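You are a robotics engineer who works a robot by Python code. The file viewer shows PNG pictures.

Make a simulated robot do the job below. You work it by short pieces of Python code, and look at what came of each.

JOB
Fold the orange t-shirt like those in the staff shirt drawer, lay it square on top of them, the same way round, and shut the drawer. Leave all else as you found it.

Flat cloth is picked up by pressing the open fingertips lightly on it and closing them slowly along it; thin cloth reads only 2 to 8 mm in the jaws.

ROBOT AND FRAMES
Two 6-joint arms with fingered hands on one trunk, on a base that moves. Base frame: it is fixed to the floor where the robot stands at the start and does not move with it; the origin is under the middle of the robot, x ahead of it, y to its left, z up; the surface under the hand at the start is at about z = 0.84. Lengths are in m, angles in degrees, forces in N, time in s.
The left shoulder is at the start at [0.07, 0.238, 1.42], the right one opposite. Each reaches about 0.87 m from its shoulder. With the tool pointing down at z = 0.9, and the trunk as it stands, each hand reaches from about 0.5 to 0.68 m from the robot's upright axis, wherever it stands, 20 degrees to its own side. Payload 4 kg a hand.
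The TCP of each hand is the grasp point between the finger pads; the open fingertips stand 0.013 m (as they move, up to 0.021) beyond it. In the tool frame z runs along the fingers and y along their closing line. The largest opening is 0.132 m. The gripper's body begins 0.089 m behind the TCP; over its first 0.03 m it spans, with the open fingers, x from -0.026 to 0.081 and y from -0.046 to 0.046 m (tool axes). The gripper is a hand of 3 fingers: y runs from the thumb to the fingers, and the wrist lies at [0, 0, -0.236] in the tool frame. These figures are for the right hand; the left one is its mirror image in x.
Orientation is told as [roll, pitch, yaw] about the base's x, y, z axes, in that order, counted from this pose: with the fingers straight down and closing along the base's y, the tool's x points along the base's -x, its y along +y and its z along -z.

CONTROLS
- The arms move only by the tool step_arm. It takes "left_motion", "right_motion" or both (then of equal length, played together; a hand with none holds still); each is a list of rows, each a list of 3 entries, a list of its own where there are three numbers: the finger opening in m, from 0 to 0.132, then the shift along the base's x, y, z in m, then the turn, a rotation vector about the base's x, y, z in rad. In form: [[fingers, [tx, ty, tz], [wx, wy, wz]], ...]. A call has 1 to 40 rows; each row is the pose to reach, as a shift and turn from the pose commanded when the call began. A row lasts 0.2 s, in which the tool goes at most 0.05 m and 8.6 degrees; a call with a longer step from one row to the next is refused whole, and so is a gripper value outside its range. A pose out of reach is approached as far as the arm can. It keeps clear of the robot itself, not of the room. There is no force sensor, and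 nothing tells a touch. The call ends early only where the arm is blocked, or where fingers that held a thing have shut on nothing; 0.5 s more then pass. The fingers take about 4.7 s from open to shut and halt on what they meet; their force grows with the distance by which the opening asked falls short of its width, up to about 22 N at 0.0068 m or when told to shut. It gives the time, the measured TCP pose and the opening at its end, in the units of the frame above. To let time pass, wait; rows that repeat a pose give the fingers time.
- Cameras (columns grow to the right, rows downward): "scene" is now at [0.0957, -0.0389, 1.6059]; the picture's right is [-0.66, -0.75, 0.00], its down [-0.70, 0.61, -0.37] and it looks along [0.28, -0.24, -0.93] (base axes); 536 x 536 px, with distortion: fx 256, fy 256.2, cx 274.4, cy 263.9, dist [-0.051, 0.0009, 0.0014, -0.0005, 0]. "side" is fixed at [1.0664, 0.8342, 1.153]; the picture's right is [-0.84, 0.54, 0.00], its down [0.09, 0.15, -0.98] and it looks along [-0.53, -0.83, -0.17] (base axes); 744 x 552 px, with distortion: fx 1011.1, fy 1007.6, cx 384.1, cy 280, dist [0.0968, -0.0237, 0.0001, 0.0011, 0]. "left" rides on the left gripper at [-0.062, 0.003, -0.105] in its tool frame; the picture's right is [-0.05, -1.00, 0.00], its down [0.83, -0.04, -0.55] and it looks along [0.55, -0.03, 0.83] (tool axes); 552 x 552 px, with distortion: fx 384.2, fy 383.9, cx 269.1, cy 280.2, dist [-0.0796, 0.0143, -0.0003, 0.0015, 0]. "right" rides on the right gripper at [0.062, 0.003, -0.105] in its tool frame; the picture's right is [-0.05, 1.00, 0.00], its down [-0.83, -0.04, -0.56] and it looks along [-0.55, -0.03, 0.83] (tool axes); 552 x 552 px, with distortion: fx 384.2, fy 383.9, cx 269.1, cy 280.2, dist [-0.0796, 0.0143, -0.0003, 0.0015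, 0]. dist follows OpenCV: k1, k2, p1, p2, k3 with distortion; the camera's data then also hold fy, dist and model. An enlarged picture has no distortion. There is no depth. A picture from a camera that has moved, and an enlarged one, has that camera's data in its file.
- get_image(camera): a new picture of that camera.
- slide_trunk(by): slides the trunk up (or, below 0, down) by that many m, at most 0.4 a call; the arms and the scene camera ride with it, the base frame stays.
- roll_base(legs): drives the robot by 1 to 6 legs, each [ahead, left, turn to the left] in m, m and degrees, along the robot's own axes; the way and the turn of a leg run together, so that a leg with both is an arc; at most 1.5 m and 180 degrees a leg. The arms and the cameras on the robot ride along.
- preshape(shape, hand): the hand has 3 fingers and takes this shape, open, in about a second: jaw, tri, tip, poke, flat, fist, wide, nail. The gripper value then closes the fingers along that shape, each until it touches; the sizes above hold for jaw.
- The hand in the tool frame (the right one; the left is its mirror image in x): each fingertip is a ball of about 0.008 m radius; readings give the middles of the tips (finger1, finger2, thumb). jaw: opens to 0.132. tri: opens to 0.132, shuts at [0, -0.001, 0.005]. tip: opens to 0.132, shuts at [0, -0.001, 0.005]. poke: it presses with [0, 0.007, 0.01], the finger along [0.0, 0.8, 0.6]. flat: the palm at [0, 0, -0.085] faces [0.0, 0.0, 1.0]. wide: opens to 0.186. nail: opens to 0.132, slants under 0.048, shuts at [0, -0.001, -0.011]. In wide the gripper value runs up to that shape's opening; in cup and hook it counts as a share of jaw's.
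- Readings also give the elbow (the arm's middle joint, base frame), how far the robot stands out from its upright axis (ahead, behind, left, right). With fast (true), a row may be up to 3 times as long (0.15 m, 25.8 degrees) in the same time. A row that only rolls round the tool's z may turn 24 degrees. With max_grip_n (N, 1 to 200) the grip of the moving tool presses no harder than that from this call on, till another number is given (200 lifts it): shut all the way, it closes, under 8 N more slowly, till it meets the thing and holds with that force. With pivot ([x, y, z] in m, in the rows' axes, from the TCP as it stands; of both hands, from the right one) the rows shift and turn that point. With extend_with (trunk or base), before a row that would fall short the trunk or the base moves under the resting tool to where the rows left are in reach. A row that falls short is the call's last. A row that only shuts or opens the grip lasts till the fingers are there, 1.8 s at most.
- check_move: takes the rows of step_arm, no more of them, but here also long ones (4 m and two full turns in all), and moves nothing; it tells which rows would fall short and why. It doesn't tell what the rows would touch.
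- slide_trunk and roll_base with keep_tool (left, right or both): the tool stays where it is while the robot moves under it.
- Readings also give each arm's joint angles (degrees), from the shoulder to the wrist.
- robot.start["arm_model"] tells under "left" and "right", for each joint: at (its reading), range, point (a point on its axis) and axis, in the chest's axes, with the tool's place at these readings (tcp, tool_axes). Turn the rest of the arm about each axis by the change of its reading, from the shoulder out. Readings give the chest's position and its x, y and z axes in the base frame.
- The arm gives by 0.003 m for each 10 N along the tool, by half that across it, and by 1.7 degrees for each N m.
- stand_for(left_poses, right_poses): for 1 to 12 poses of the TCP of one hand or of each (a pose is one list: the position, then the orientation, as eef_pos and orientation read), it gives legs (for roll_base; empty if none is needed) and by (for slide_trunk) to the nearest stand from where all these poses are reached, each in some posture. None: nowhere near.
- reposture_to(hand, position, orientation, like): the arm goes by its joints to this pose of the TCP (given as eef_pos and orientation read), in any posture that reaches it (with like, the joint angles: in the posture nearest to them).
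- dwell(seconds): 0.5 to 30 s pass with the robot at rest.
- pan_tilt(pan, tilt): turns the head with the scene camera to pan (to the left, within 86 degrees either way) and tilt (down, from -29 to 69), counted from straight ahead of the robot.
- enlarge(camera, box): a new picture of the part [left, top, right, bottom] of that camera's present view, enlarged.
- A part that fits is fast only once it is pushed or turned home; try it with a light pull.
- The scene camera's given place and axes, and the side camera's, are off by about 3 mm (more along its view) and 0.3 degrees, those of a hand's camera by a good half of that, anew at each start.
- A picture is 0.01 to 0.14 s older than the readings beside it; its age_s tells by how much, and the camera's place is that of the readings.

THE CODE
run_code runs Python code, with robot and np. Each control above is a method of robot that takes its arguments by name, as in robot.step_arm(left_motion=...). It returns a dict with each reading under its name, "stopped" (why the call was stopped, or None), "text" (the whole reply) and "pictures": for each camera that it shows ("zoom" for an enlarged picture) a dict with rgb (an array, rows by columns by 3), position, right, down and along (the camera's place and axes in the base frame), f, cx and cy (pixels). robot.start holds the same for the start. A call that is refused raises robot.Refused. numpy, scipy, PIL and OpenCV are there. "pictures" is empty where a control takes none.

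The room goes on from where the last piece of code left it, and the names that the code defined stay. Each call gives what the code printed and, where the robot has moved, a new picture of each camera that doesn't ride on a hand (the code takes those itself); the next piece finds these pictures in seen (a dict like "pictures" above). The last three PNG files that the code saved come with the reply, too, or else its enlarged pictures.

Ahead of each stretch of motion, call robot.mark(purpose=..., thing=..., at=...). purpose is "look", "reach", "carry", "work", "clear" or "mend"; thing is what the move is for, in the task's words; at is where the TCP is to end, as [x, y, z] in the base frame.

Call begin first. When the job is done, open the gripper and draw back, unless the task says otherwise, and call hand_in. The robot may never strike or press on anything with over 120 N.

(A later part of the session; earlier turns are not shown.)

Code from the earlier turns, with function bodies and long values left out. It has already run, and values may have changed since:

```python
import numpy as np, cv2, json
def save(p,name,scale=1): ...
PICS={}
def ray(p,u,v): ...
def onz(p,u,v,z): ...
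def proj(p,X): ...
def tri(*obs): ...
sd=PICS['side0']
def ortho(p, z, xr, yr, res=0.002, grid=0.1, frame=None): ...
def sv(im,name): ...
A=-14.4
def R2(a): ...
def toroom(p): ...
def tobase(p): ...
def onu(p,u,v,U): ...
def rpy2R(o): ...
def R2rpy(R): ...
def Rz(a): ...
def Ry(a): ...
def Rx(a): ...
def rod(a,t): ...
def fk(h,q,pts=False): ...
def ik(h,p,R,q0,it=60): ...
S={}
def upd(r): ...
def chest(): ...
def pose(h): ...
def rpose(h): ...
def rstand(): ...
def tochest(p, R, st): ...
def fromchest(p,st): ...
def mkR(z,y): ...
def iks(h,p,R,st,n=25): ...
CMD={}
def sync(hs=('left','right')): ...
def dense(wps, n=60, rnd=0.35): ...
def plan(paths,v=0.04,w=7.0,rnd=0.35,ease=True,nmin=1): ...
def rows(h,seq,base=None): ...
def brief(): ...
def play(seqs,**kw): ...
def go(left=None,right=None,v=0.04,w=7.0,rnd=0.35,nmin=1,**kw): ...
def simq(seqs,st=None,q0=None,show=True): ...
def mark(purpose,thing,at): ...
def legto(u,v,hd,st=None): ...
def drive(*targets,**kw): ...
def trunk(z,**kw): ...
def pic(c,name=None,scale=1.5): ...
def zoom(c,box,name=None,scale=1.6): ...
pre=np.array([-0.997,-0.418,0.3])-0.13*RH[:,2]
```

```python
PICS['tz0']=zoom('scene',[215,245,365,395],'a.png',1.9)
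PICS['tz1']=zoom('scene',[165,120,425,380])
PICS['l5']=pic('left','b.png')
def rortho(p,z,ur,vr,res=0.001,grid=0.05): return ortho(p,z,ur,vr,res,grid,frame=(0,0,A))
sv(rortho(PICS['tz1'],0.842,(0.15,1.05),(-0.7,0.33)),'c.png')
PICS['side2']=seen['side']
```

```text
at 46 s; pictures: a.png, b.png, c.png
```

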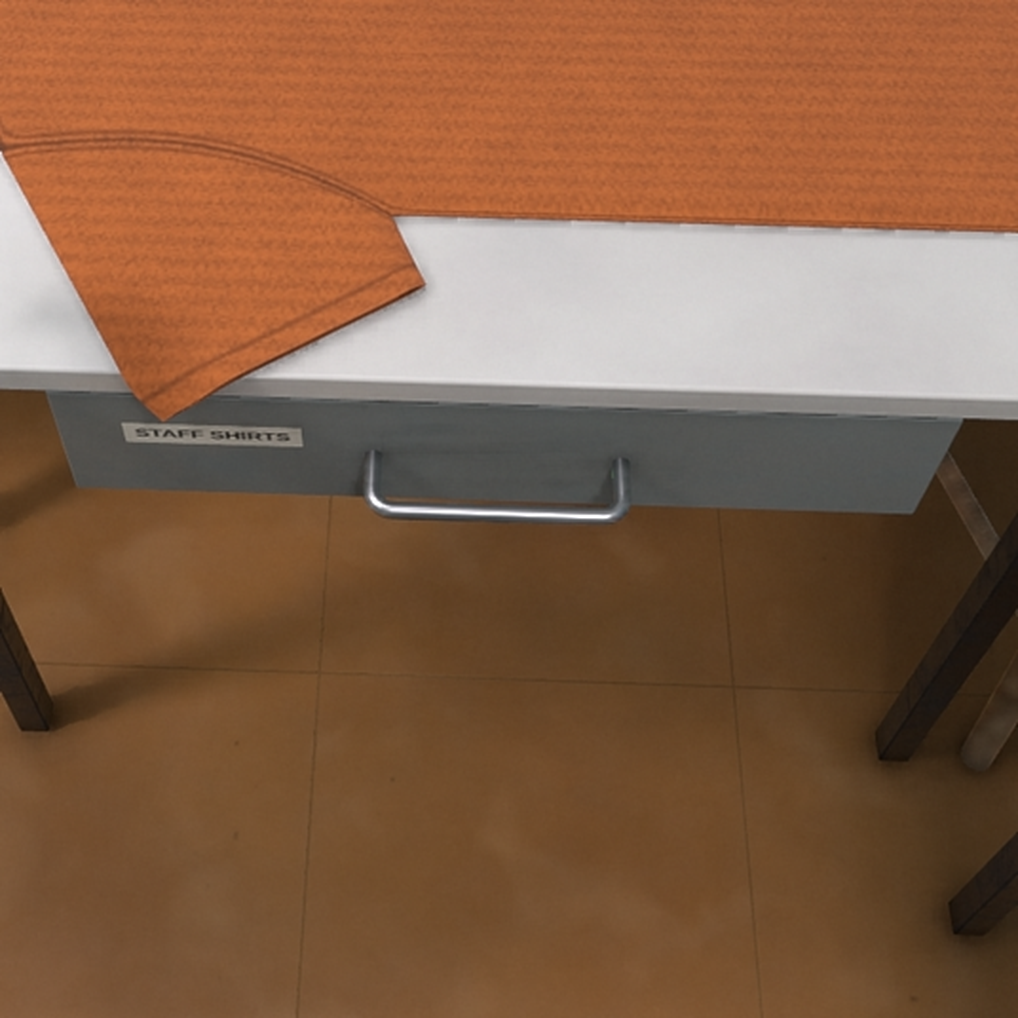

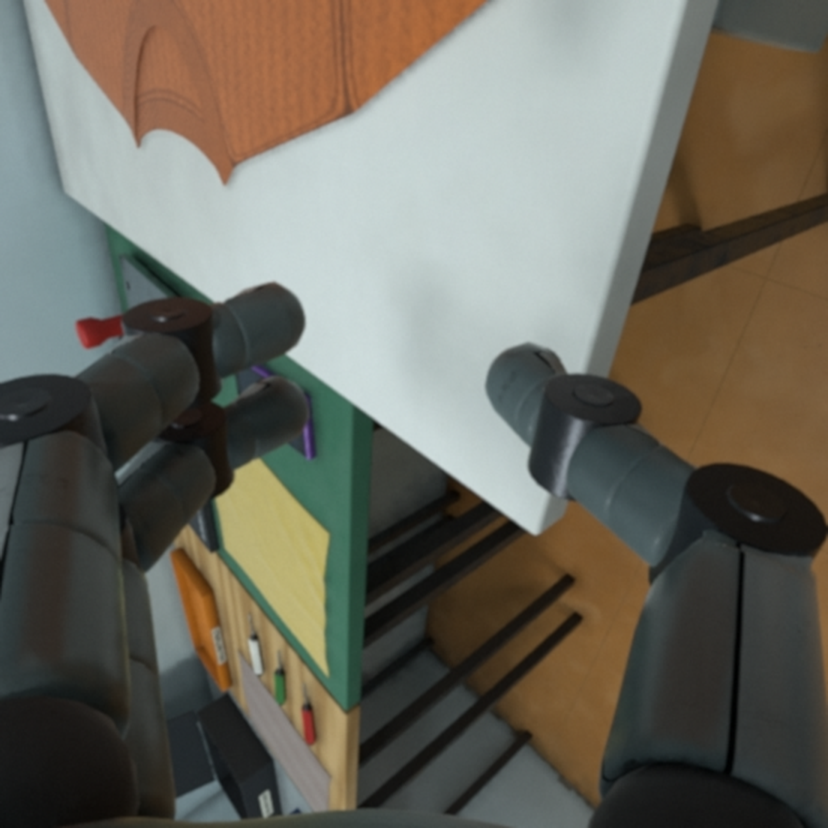

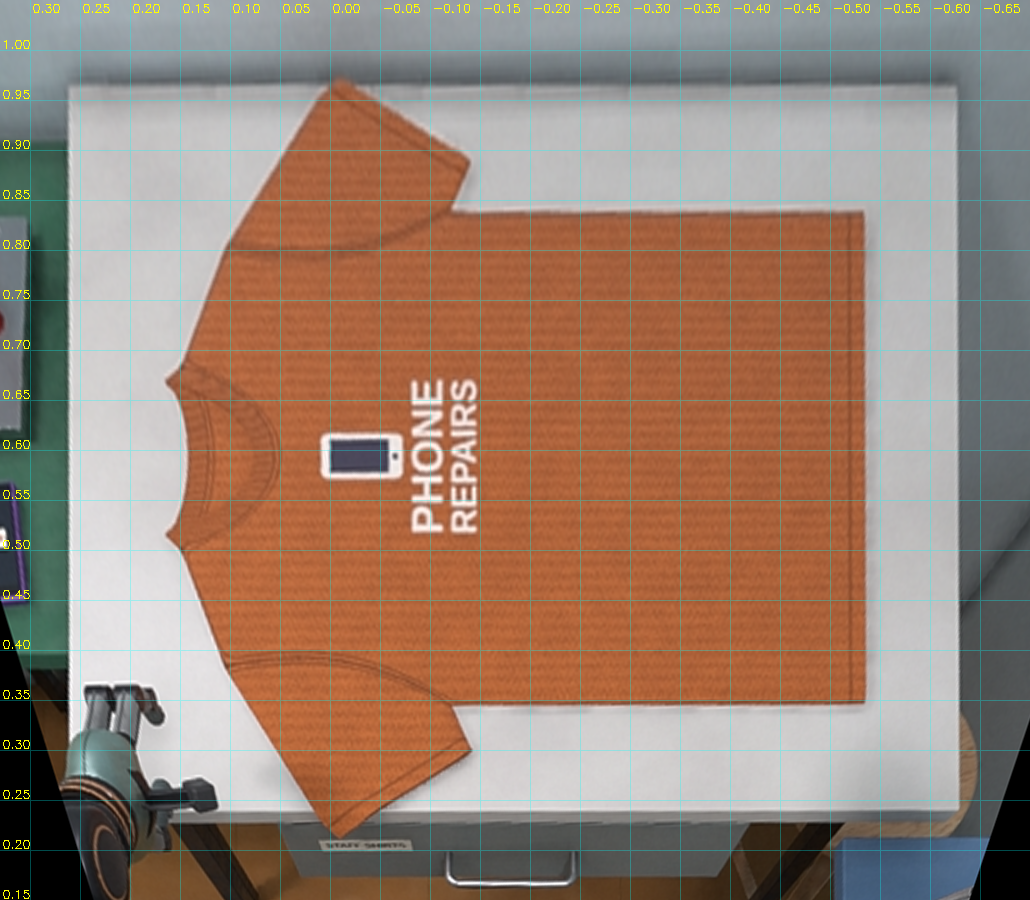

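```python
tz=PICS['tz0'];k=1.9
X,e=tri((tz,77/k,487/k),(PICS['l5'],822/1.5,52/1.5));X=toroom(X);print(X,e)
U=X[0]
for n,(u,v) in dict(bl=(77,487),br=(913,513),tl=(47,393),tr=(962,421),hl=(375,455),hr=(620,463)).items(): print(n,onu(tz,u/k,v/k,U))
for d in (0.03,0.035,0.04,0.045,0.05):
  print(d,[onu(tz,u/k,v/k,U-d) for u,v in [(390,511),(608,516)]])
print('table edge',toroom(onz(tz,500/k,384/k,0.84)),'lower',onu(tz,500/k,403/k,0.24))
print(toroom(tri((PICS['l5'],540/1.5,535/1.5),(sd,689,428))[0]))
print('legs',toroom(onz(tz,38/k,730/k,0)),toroom(onz(tz,893/k,760/k,0)),toroom(onz(tz,968/k,935/k,0)))
print('blue',toroom(onz(PICS['t0'],769/2,627/2,0.8)),toroom(onz(PICS['t0'],827/2,875/2,0.8)))
```

```text
[0.244  0.0597 0.6977] [0.002, 0.002]
bl [0.244  0.0617 0.694 ]
br [ 0.244  -0.4314  0.696 ]
tl [0.244  0.0608 0.8075]
tr [ 0.244  -0.4311  0.8086]
hl [ 0.244  -0.1162  0.7474]
hr [ 0.244  -0.2548  0.7473]
0.03 [array([ 0.214 , -0.1259,  0.7391]), array([ 0.214 , -0.2474,  0.7419])]
0.035 [array([ 0.209 , -0.1261,  0.7497]), array([ 0.209 , -0.2462,  0.7525])]
0.04 [array([ 0.204 , -0.1264,  0.7603]), array([ 0.204, -0.245,  0.763])]
0.045 [array([ 0.199 , -0.1266,  0.7709]), array([ 0.199 , -0.2438,  0.7736])]
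0.05 [array([ 0.194 , -0.1269,  0.7815]), array([ 0.194 , -0.2426,  0.7842])]
table edge [ 0.2399 -0.1829  0.84  ] lower [ 0.24   -0.1838  0.8196]
[0.2445 0.2594 0.8383]
legs [0.3273 0.2166 0.    ] [ 0.3281 -0.588   0.    ] [ 0.1778 -0.6327  0.    ]
blue [ 0.228  -0.5271  0.8   ] [-0.1503 -0.5281  0.8   ]
at 46 s; pictures: none, as the robot has not moved
```

```python
def RHf(pit,yaw=0,sg=1):
    c,s=np.cos(np.radians(pit)),np.sin(np.radians(pit));return Rz(yaw)@mkR([c,0,-s],[0,0,sg])
for pit in (20,30):
 for st in ([-0.45,-0.02,0,1.3],[-0.48,-0.02,0,1.25],[-0.42,-0.02,0,1.33]):
  for u in (0.215,0.03,-0.15):
    print(pit,st,u,[q.round(0) for q in iks('right',[u,-0.195,0.745],RHf(pit),st,10)])
print(rpose('right'))
```

```text
20 [-0.45, -0.02, 0, 1.3] 0.215 [array([ 14.,  -6.,   0.,  47.,  23.,   9., -28.]), array([  14.,   -6.,    0.,   47., -157.,   -9.,  152.])]
20 [-0.45, -0.02, 0, 1.3] 0.03 [array([-20.,  -9.,   0.,  84.,  -1.,   7.,  -9.])]
20 [-0.45, -0.02, 0, 1.3] -0.15 [array([-46., -11.,   0.,  94., -12.,  23.,   2.])]
20 [-0.48, -0.02, 0, 1.25] 0.215 [array([  15.,   -7.,    0.,   57.,  113.,    4., -119.]), array([ 15.,  -7.,   0.,  57., -67.,  -4.,  61.])]
20 [-0.48, -0.02, 0, 1.25] 0.03 [array([-20., -11.,   0.,  93.,  -1.,  -3., -10.])]
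20 [-0.48, -0.02, 0, 1.25] -0.15 [array([ -48.,  -14.,    0.,  106.,  151.,  -13., -164.]), array([-48., -14.,   0., 106., -29.,  13.,  16.])]
20 [-0.42, -0.02, 0, 1.33] 0.215 [array([ 12.,  -6.,   0.,  44.,  13.,  15., -18.])]
20 [-0.42, -0.02, 0, 1.33] 0.03 [array([-22.,  -9.,   0.,  78.,  -1.,  14.,  -7.])]
20 [-0.42, -0.02, 0, 1.33] -0.15 [array([-45.,  -9.,   0.,  85.,  -8.,  30.,  -2.])]
30 [-0.45, -0.02, 0, 1.3] 0.215 [array([  13.,   -7.,    0.,   56.,  154.,   11., -160.]), array([ 13.,  -7.,   0.,  56., -26., -11.,  21.])]
30 [-0.45, -0.02, 0, 1.3] 0.03 [array([-21., -10.,   0.,  91.,  -9., -11.,  -2.])]
30 [-0.45, -0.02, 0, 1.3] -0.15 [array([ -49.,  -13.,    0.,  103.,  141.,   -6., -153.]), array([-49., -13.,   0., 103., -39.,   7.,  27.])]
30 [-0.48, -0.02, 0, 1.25] 0.215 [array([ 16.,  -7.,   0.,  63., -16., -19.,  10.])]
30 [-0.48, -0.02, 0, 1.25] 0.03 [array([-19., -12.,   0.,  99.,  -7., -21.,  -6.])]
30 [-0.48, -0.02, 0, 1.25] -0.15 [array([-50., -16.,   0., 114.,  46.,  -8., -61.]), array([ -50.,  -16.,    0.,  114., -134.,    8.,  119.])]
30 [-0.42, -0.02, 0, 1.33] 0.215 [array([ 10.,  -7.,   0.,  54., -43.,  -6.,  38.])]
30 [-0.42, -0.02, 0, 1.33] 0.03 [array([-23., -10.,   0.,  87., -17.,  -4.,   7.])]
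30 [-0.42, -0.02, 0, 1.33] -0.15 [array([-49., -11.,   0.,  96., -16.,  13.,   5.])]
(array([ 0.0357, -0.538 ,  0.9922]), array([[-0.9993, -0.0366, -0.0018],
       [-0.0366,  0.9993,  0.0017],
       [ 0.0017,  0.0017, -1.    ]]))
at 46 s; pictures: none, as the robot has not moved
```

```python
RD=RHf(30)
HB=np.array([0.210,-0.19,0.749])
pre=HB-0.09*RD[:,2]
mark('reach','staff shirt drawer handle',pre)
drive((-0.48,0.02,0))
st=rstand();tgt=pre+np.array([0,0,st[3]-1.24])
sq=plan({'right':[(tgt,RD,0.04)]});simq(sq)
play(sq)
trunk(1.24);brief()
PICS['r2']=pic('right','a.png')
PICS['t1']=pic('scene')
uv=proj(PICS['t1'],tobase(HB))[0]
PICS['tz2']=zoom('scene',[uv[0]-55,uv[1]-55,uv[0]+55,uv[1]+55],'b.png')
```

```text
right n 17 maxerr 0.0000 maxstep 6.4 min [-15.  -6.   0.  96.  -4. -92. -67.] max [ -2.  56.   0. 119.  54. -34.  -1.] end [ -2.  -6.   0.  96.  -4. -34.  -1.]
left [0.0969 0.2778 0.7678] rpy [ 48.    0.  -91.2] w 0.0389 err [0. 0. 0.] q [-3.9, 5.5, 0.0, 100.7, 5.2, -48.6, 0.3]
right [ 0.1307 -0.1899  0.7955] rpy [ 60.    0.2 -89.8] w 0.04 err [0. 0. 0.] q [-2.5, -5.7, 0.0, 96.9, -3.7, -34.3, -2.1]
stand [-0.4767  0.0166 -0.1     1.24  ] t 55.1 stopped None
at 55 s; pictures: scene, side, a.png, b.png
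```

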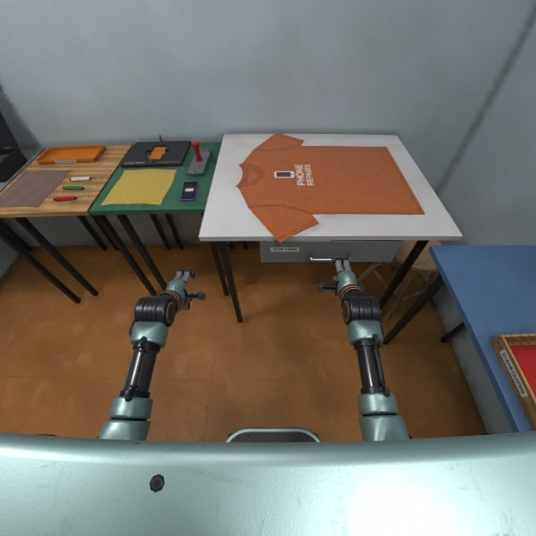

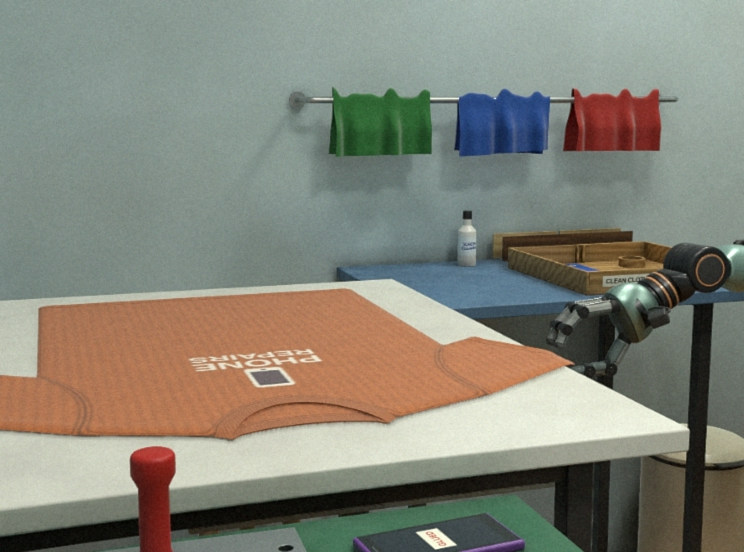

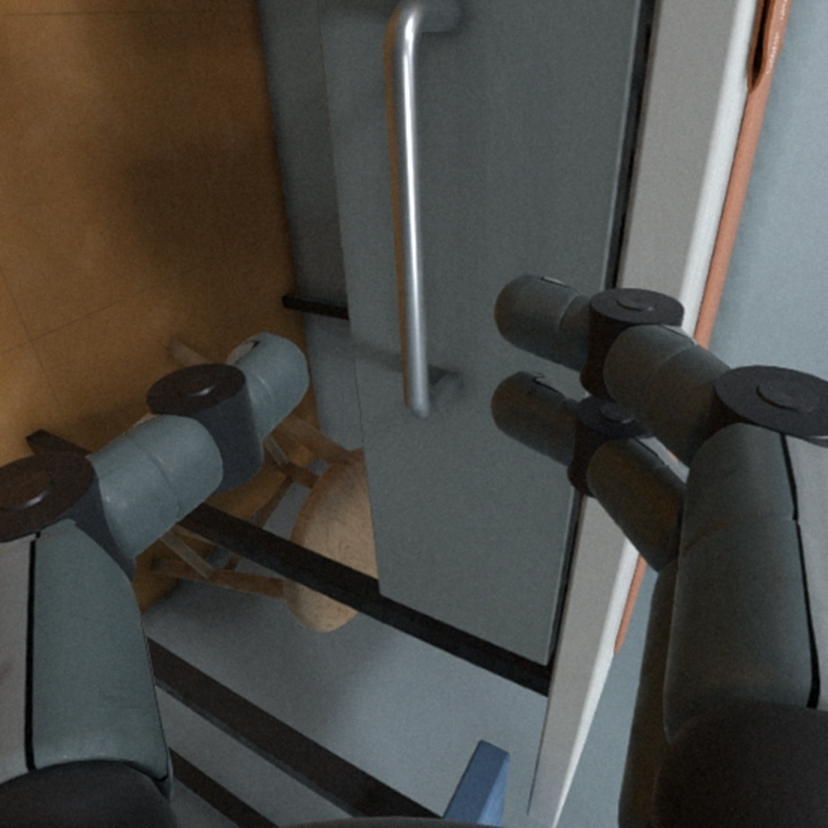

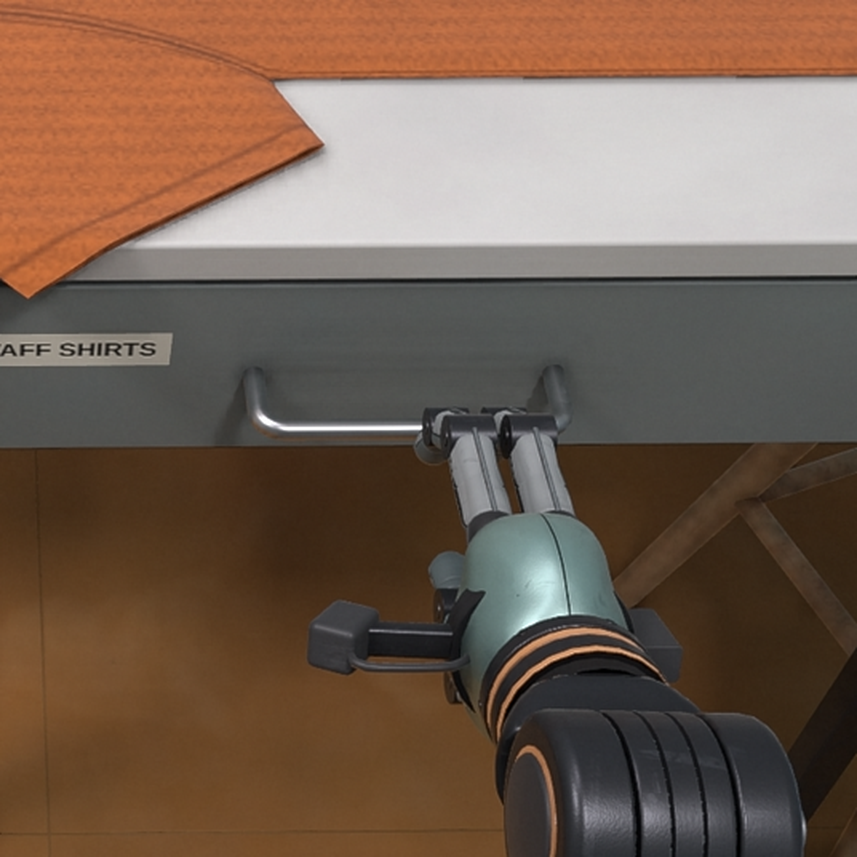

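```python
r2=PICS['r2'];t2=PICS['tz2'];tz=PICS['tz0']
for n,a,b,c in [('postL',(452,14),(254,374),(375,455)),('postR',(452,382),(553,372),(620,463))]:
    X,e=tri((r2,a[0]/1.5,a[1]/1.5),(t2,b[0]/1.6,b[1]/1.6),(tz,c[0]/1.9,c[1]/1.9));print(n,toroom(X),e)
# bar as a line along v: intersect planes
def plane_uz(p,u,v):
    o,w=ray(p,u,v);return toroom(o)[[0,2]],toroom(w)[[0,2]]
def line_uz(*obs):
    A_=np.zeros((2,2));b=np.zeros(2)
    for p,u,v in obs:
        o,w=plane_uz(p,u,v);w=w/np.linalg.norm(w);M=np.eye(2)-np.outer(w,w);A_+=M;b+=M@o
    return np.linalg.solve(A_,b)
print('bar',line_uz((r2,408/1.5,220/1.5),(t2,380/1.6,430/1.6)),line_uz((r2,408/1.5,220/1.5),(tz,500/1.9,514/1.9)))
print('front top',line_uz((r2,620/1.5,150/1.5),(t2,400/1.6,282/1.6)),'front bottom',line_uz((r2,340/1.5,220/1.5),(t2,300/1.6,446/1.6)))
print('table lower',line_uz((r2,640/1.5,150/1.5),(t2,400/1.6,277/1.6)),'upper',line_uz((r2,718/1.5,150/1.5),(t2,400/1.6,246/1.6)))
print(S['right_fingertips'])
```

```text
postL [ 0.2409 -0.1166  0.7534] [0.0027, 0.0025, 0.0003]
postR [ 0.2396 -0.254   0.7539] [0.0017, 0.0015, 0.001]
bar [0.2035 0.7563] [0.2074 0.754 ]
front top [0.2421 0.812 ] front bottom [0.2342 0.7062]
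table lower [0.2389 0.8186] upper [0.2363 0.8406]
[[0.0126, 0.0274, 0.0053], [-0.0115, 0.0276, 0.0057], [0.0002, -0.0296, 0.0035]]
at 55 s; pictures: none, as the robot has not moved
```

```python
HB=np.array([0.205,-0.187,0.755]);G=HB+0.006*RD[:,2]
mark('reach','staff shirt drawer handle',G)
sq=plan({'right':[(G-0.035*RD[:,2],RD,0.032),(G,RD,0.028)]},v=0.022)
sq['right'].append((G,RD,0.0))
play(sq);brief();print(S['right_fingertips'])
PICS['r3']=pic('right','a.png')
```

```text
left [0.0977 0.2777 0.7667] rpy [ 47.9   0.  -91.2] w 0.0389 err [ 0.0008 -0.0001 -0.0011] q [-4.0, 5.5, 0.0, 100.7, 5.2, -48.5, 0.3]
right [ 0.2124 -0.1871  0.7511] rpy [ 60.   -0.3 -90.3] w 0.0064 err [ 0.0022 -0.0001 -0.0009] q [13.4, -4.7, 0.0, 70.0, -8.5, -23.4, 4.1]
stand [-0.4767  0.0166 -0.1     1.24  ] t 58.3 stopped None
[[0.0114, 0.0085, 0.0044], [-0.0114, 0.0082, 0.0045], [-0.0008, -0.0096, 0.0029]]
at 58 s; pictures: scene, side, a.png
```

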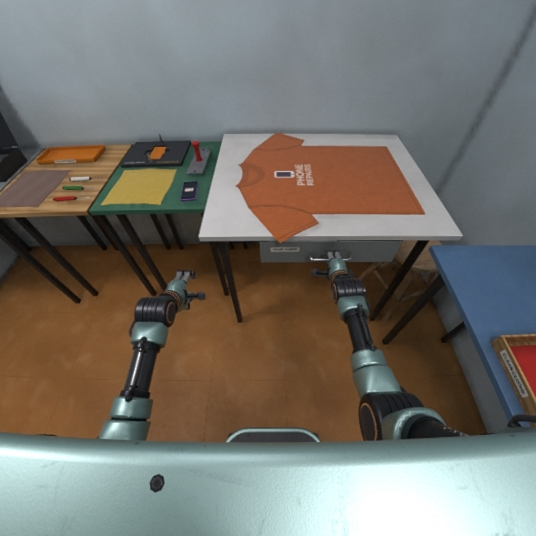

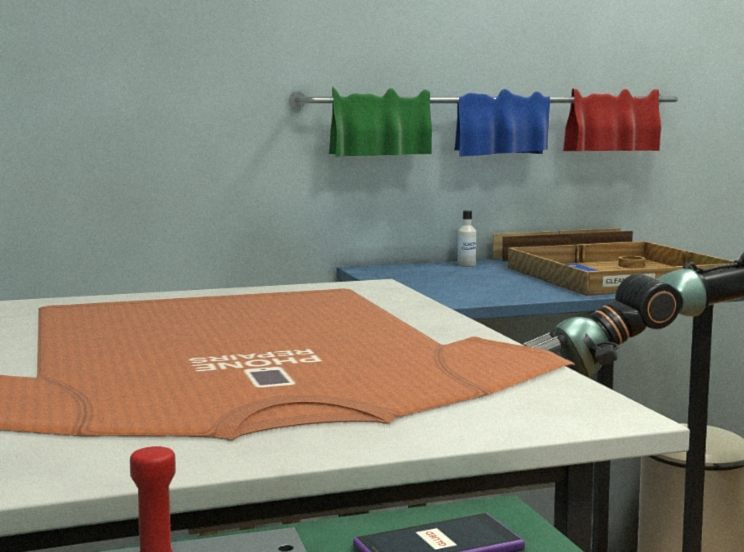

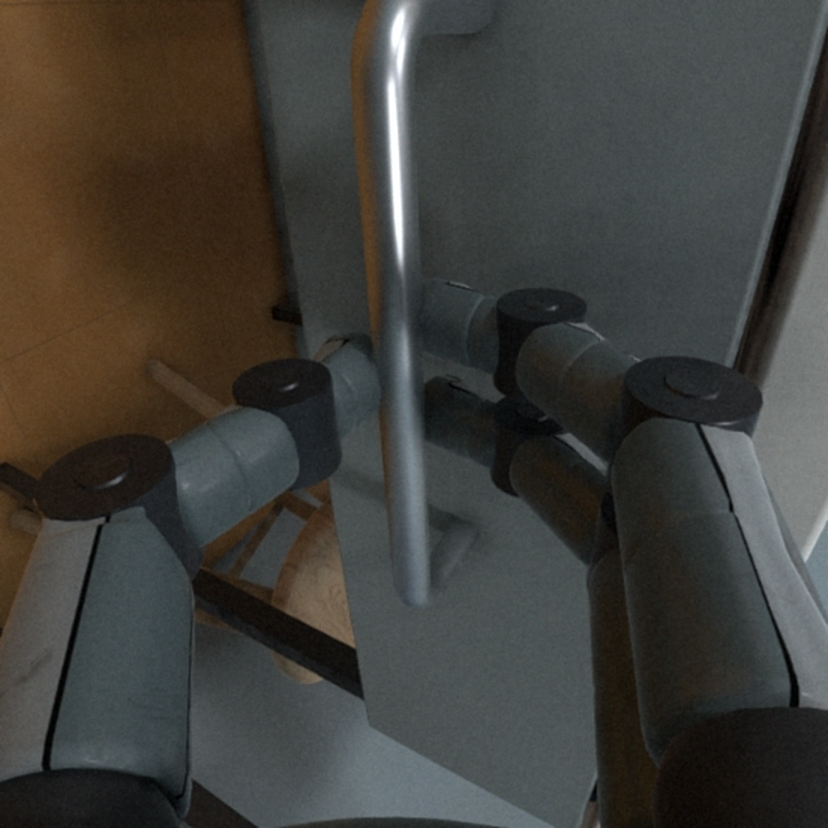

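```python
G1=G+np.array([-0.26,0,0])
mark('work','staff shirt drawer',G1)
sq=plan({'right':[(G1,RD,0.0)]},v=0.022);simq(sq)
play(sq);brief();print(S['right_fingertips'])
PICS['d0']=pic('scene')
PICS['dz0']=zoom('scene',[230,195,480,445],'a.png',1.9)
PICS['r4']=pic('right','b.png')
```

```text
right n 14 maxerr 0.0000 maxstep 4.7 min [-34.  -9.   0.  70.  -8. -26. -11.] max [ 13.  -4.   0. 113.   2. -19.   4.] end [-34.  -9.   0. 113.   2. -19. -11.]
left [0.0977 0.2778 0.7665] rpy [ 47.9   0.  -91.2] w 0.0389 err [ 0.0008  0.     -0.0013] q [-4.0, 5.5, 0.0, 100.6, 5.2, -48.5, 0.3]
right [-0.0439 -0.1872  0.7513] rpy [ 60.2  -0.4 -90.4] w 0.0055 err [ 0.0059 -0.0002 -0.0007] q [-33.0, -9.0, 0.0, 112.3, 1.1, -19.0, -10.3]
stand [-0.4767  0.0166 -0.1     1.24  ] t 61.5 stopped None
[[0.0121, 0.0098, 0.0043], [-0.012, 0.01, 0.0045], [-0.0008, -0.0096, 0.0029]]
at 61 s; pictures: scene, side, a.png, b.png
```

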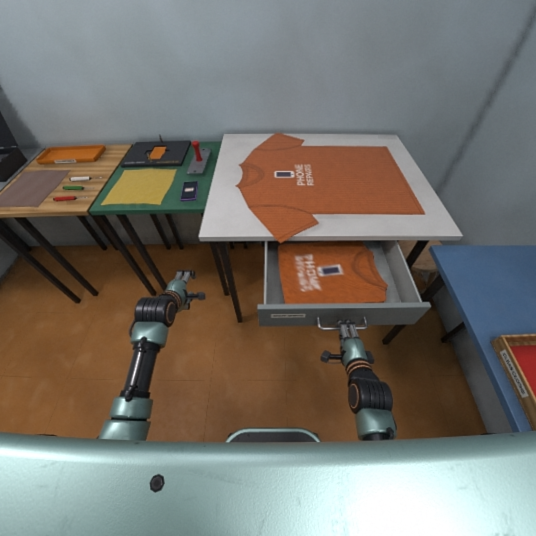

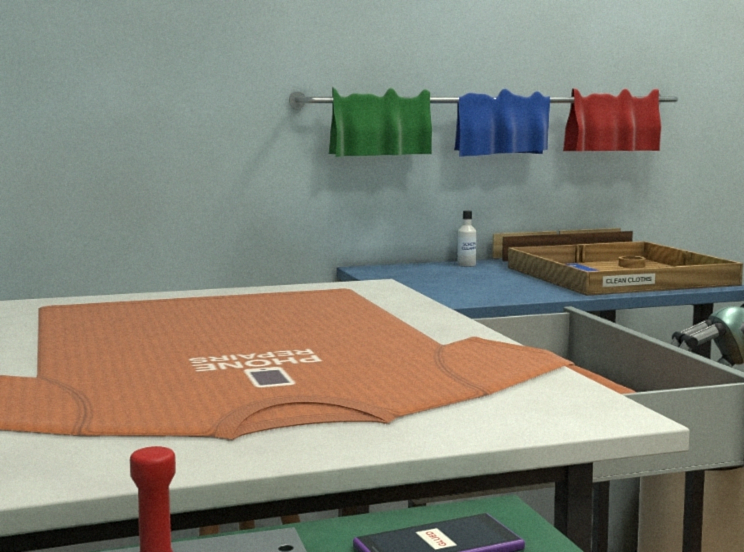

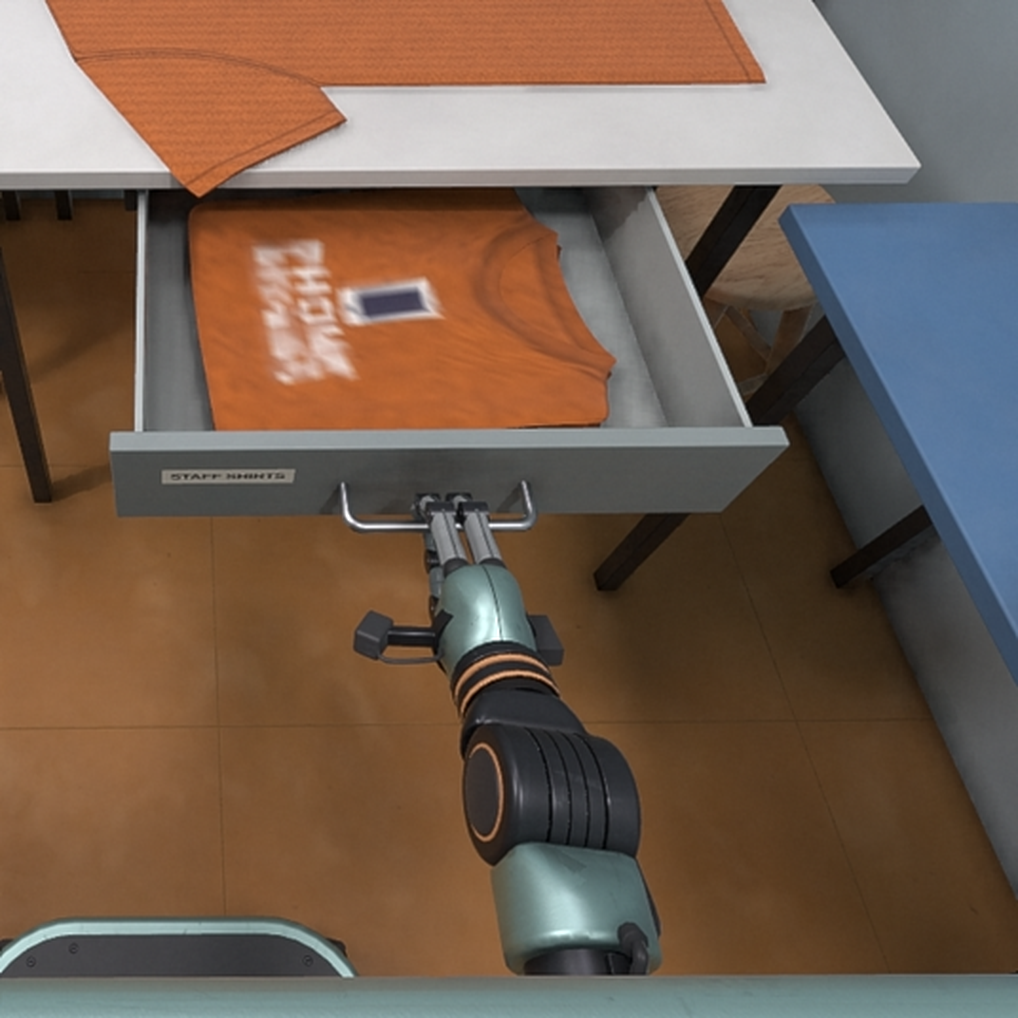

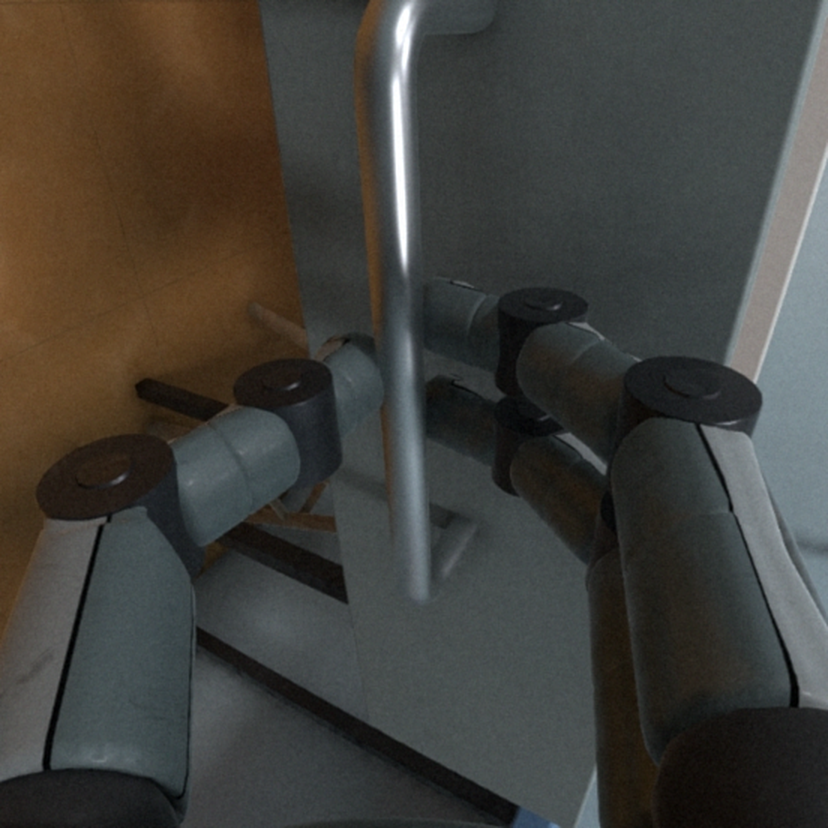

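```python
G2=G+np.array([-0.33,0,0])
mark('work','staff shirt drawer',G2)
sq=plan({'right':[(G2,RD,0.0)]},v=0.009);simq(sq)
play(sq);brief();print(S['right_fingertips'])
PICS['d1']=pic('scene')
PICS['dz1']=zoom('scene',[255,215,435,395],'a.png',1.9)
```

```text
right n 10 maxerr 0.0000 maxstep 1.8 min [-46. -10.   0. 112.   1. -19. -22.] max [-33.  -9.   0. 118.  13. -12. -10.] end [-46. -10.   0. 118.  13. -12. -22.]
left [0.0978 0.2777 0.7663] rpy [ 47.9   0.  -91.2] w 0.0389 err [ 0.001  -0.0002 -0.0015] q [-4.0, 5.5, 0.0, 100.6, 5.2, -48.5, 0.3]
right [-0.0439 -0.1872  0.7513] rpy [ 60.2  -0.3 -90.4] w 0.0055 err [ 0.0759 -0.0002 -0.0007] q [-33.0, -9.0, 0.0, 112.3, 1.2, -19.0, -10.3]
stand [-0.4767  0.0166 -0.1     1.24  ] t 61.7 stopped None
[[0.0121, 0.0098, 0.0043], [-0.012, 0.01, 0.0045], [-0.0008, -0.0096, 0.0029]]
at 62 s; pictures: scene, side, a.png
```

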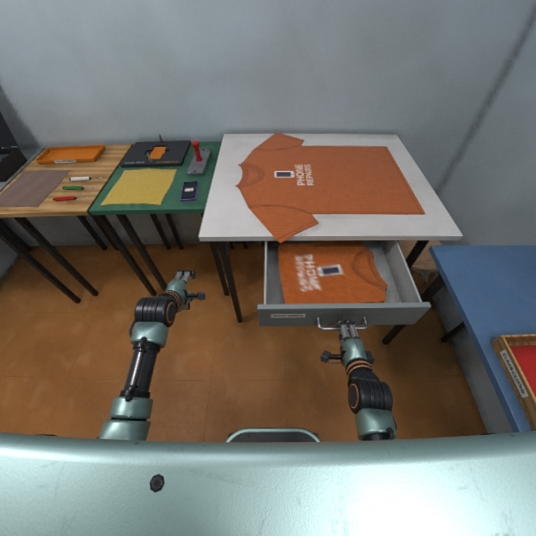

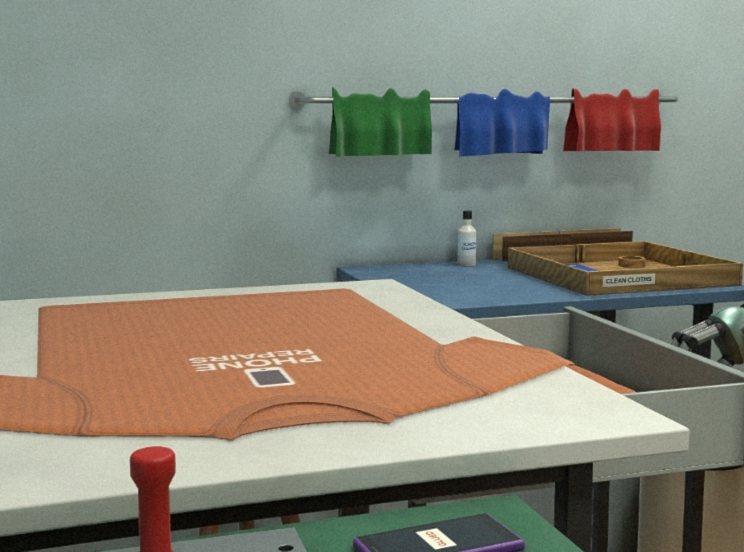

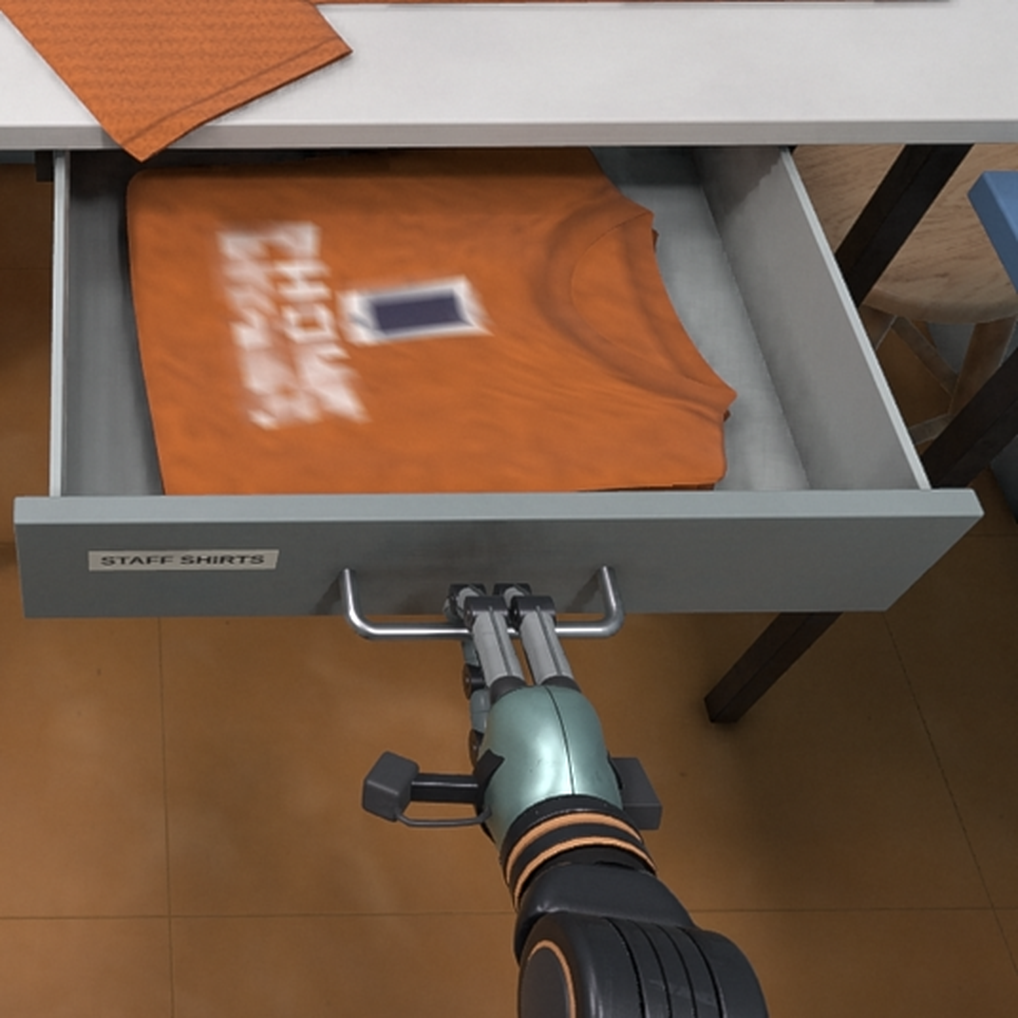

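```python
print(S['text'])
sync(['right'])
print(robot.check_move(right_motion=rows('right',sq['right']))['text'])
```

```text
time: 61.7
left_eef_pos: [0.1638, 0.2446, 0.7663]
left_orientation: [47.9, 0.0, -105.6]
left_width: 0.0389
left_shape: jaw
left_fingertips: [[-0.0117, 0.0276, 0.0062], [0.0127, 0.0281, 0.0061], [-0.0003, -0.0286, 0.0037]]
left_joint angles: [-4.0, 5.5, 0.0, 100.6, 5.2, -48.5, 0.3]
left_elbow: [-0.313, 0.375, 0.92]
right_eef_pos: [-0.0891, -0.1704, 0.7513]
right_orientation: [60.2, -0.3, -104.8]
right_width: 0.0055
right_shape: jaw
right_fingertips: [[0.0121, 0.0098, 0.0043], [-0.012, 0.01, 0.0045], [-0.0008, -0.0096, 0.0029]]
right_joint angles: [-33.0, -9.0, 0.0, 112.3, 1.2, -19.0, -10.3]
right_elbow: [-0.58, -0.026, 0.959]
right hand out of reach, approached as far as the arm can: row 1 (row 1: the arm would meet the robot's body; short by 0.003 m and 0.0 degrees)
right joints allow a turn about the tool's z of: [180.0, -160.0]
trunk travel left (down, up): [-0.686, 0.254]
robot x, y, heading: [-0.4576, 0.1346, -14.5]
stands out: [0.61, 0.27, 0.32, 0.3]
chest position: [-0.4534, 0.1354, 1.24]
chest axes: [[0.9669, -0.255, -0.0031], [0.255, 0.9669, -0.0003], [0.003, -0.0005, 1.0]]
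head pan, tilt: [-0.1, 52.0]
right hand would fall short: row 3, 4, 5, 6, 7, 8, 9, 10 (row 3: the arm would meet the robot's body; short by 0.011 m and 0.0 degrees; another posture of the arm reaches the last pose; with extend_with the robot looks for a place from which the rows are in reach)
right fingertips at the last pose, as now bent (base frame): [[-0.155, -0.141, 0.758], [-0.161, -0.164, 0.758], [-0.17, -0.15, 0.742]]
at 62 s; pictures: scene, side
```

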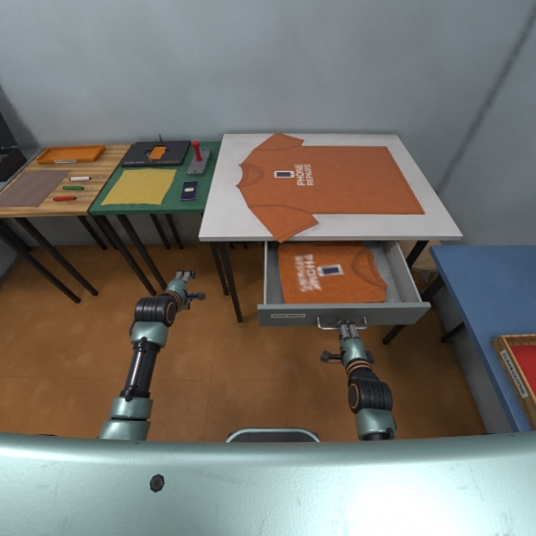

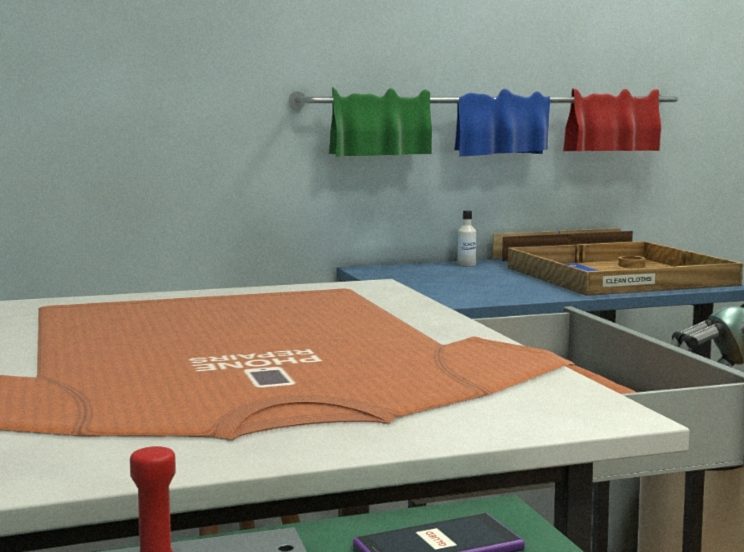

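```python
def play(seqs,check=True,**kw):
    n=len(next(iter(seqs.values())));k=int(np.ceil(n/40));b=[round(i*n/k) for i in range(k+1)]
    for i0,i1 in zip(b[:-1],b[1:]):
        a={h+'_motion':rows(h,s[i0:i1]) for h,s in seqs.items()}
        if check:
            t=robot.check_move(**a)['text']
            if 'fall short' in t and 'would fall short' in t: print(t);raise RuntimeError('check failed at part %d'%i0)
        r=upd(robot.step_arm(**a,**kw))
        if r['stopped'] or 'out of reach' in r['text']:
            print('STOPPED',r['stopped'],[l for l in r['text'].split('\n') if 'reach' in l or 'block' in l])
            for h,s in seqs.items(): CMD[h]=(*rpose(h),s[i1-1][2])
            raise RuntimeError('move ended early')
        for h,s in seqs.items(): CMD[h]=s[i1-1]
    return r
d=PICS['dz1'];k=1.9
for z in (0.72,0.74,0.76):
    P={n:toroom(onz(d,u/k,v/k,z)) for n,(u,v) in dict(c1=(653,214),c2=(737,397),fl=(128,175),nl=(165,493),nr=(720,483),fr=(590,149)).items()}
    print(z,np.linalg.norm(P['c1']-P['c2']),P)
sv(rortho(d,0.745,(-0.05,0.4),(-0.48,0.1),res=0.0006),'a.png')
PICS['sz1']=zoom('side',[540,300,744,452],'b.png',1.4)
PICS['dz2']=zoom('scene',[340,232,415,307],'c.png',1.8)
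```

```text
0.72 0.14830160855234936 {'c1': array([ 0.2665, -0.3584,  0.72  ]), 'c2': array([ 0.119 , -0.3735,  0.72  ]), 'fl': array([ 0.3049, -0.0027,  0.72  ]), 'nl': array([ 0.0552, -0.02  ,  0.72  ]), 'nr': array([ 0.0592, -0.3465,  0.72  ]), 'fr': array([ 0.3269, -0.3288,  0.72  ])}
0.74 0.14421222185574525 {'c1': array([ 0.2496, -0.348 ,  0.74  ]), 'c2': array([ 0.1061, -0.3628,  0.74  ]), 'fl': array([ 0.2869, -0.0021,  0.74  ]), 'nl': array([ 0.0441, -0.0189,  0.74  ]), 'nr': array([ 0.048 , -0.3365,  0.74  ]), 'fr': array([ 0.3083, -0.3193,  0.74  ])}
0.76 0.14012283515914106 {'c1': array([ 0.2327, -0.3377,  0.76  ]), 'c2': array([ 0.0933, -0.352 ,  0.76  ]), 'fl': array([ 0.2689, -0.0016,  0.76  ]), 'nl': array([ 0.033 , -0.0179,  0.76  ]), 'nr': array([ 0.0368, -0.3264,  0.76  ]), 'fr': array([ 0.2897, -0.3097,  0.76  ])}
at 62 s; pictures: a.png, b.png, c.png
```

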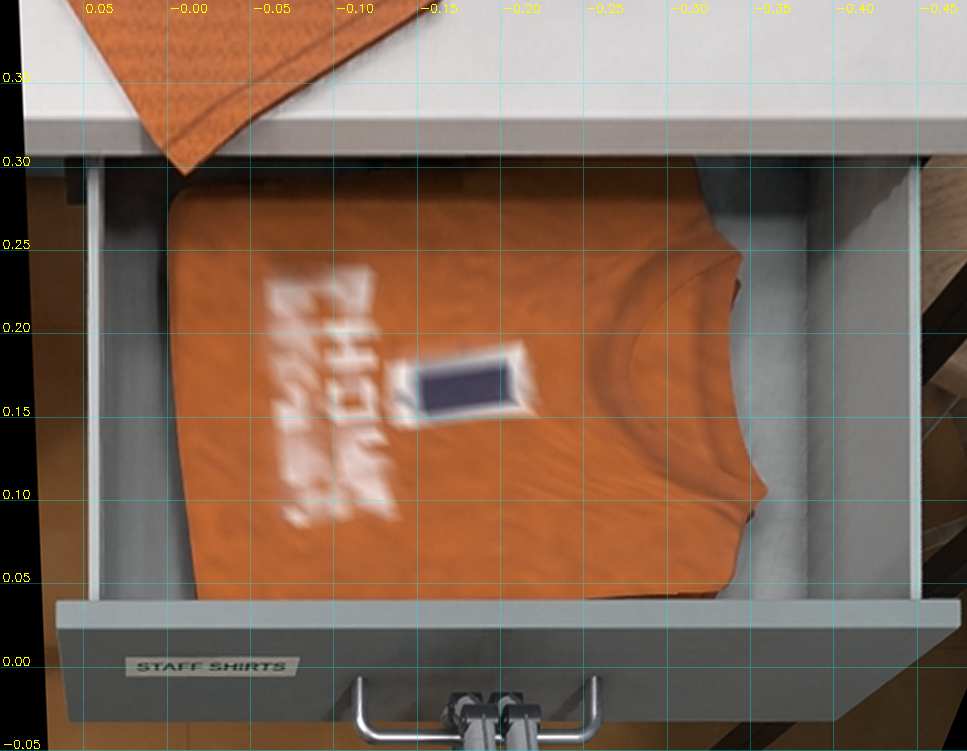

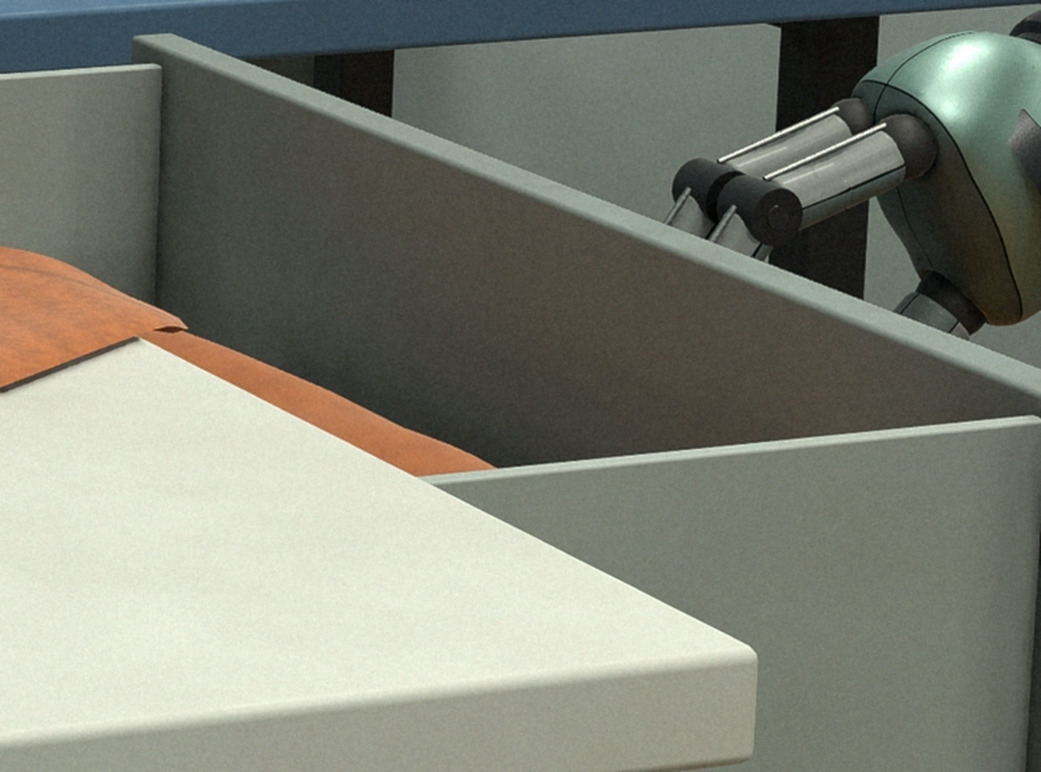

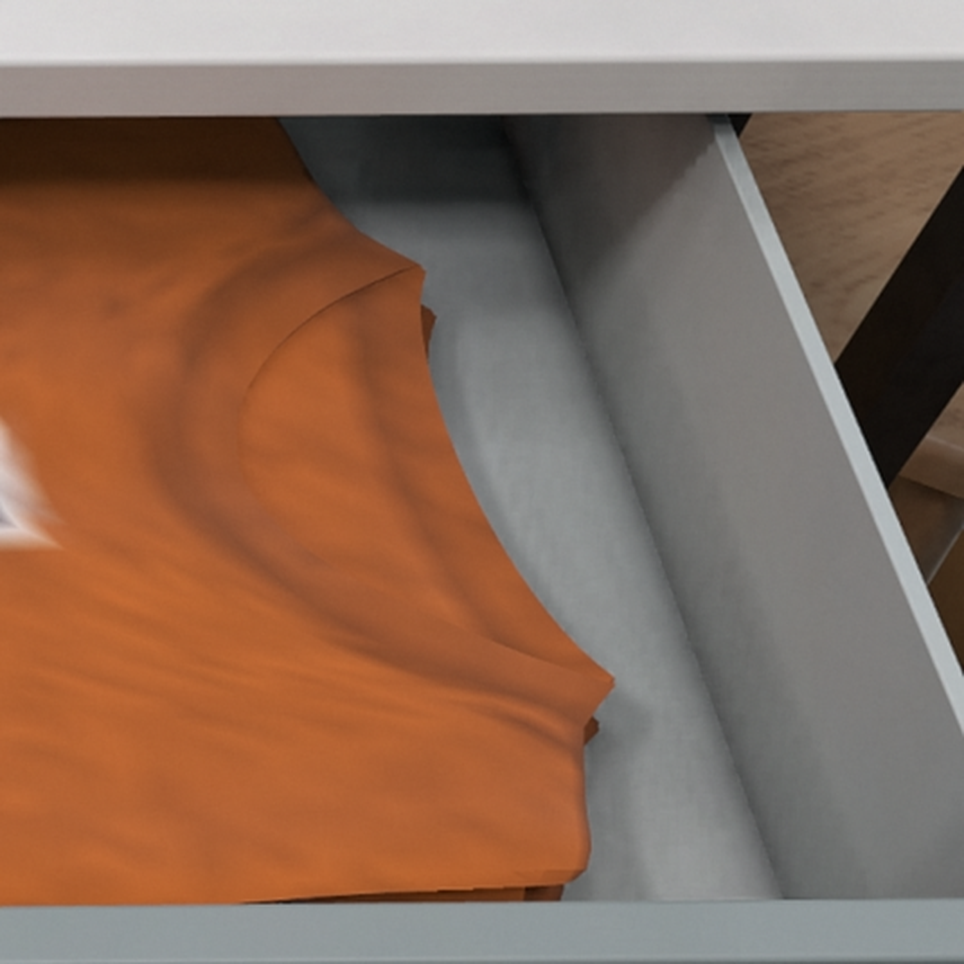

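```python
import time
t0=time.time()
CMD['right']=(CMD['right'][0],CMD['right'][1],0.0)
Gc=G+np.array([0.003,0,0])
mark('work','staff shirt drawer',Gc)
sq=plan({'right':[(Gc-np.array([0.03,0,0]),RD,0.0)]},v=0.028)['right']
p=sq[-1][0];sq=sq[:-1]+[(p+np.array([d,0,0]),RD,0.0) for d in (0.003,0.014,0.022,0.027,0.03)]
play({'right':sq});brief()
PICS['r5']=pic('right','a.png')
print(time.time()-t0)
```

```text
left [0.0967 0.2775 0.7675] rpy [ 48.    0.  -91.2] w 0.0389 err [-0.0001 -0.0003 -0.0003] q [-3.9, 5.4, 0.0, 100.4, 5.2, -48.5, 0.3]
right [ 0.2014 -0.1869  0.7476] rpy [ 60.1   0.2 -89.9] w 0.0031 err [-0.0118  0.0001 -0.0044] q [11.7, -4.5, 0.0, 71.4, -6.2, -23.0, 2.3]
stand [-0.4768  0.0165 -0.1     1.24  ] t 64.8 stopped None
5.286473989486694
at 65 s; pictures: scene, side, a.png
```

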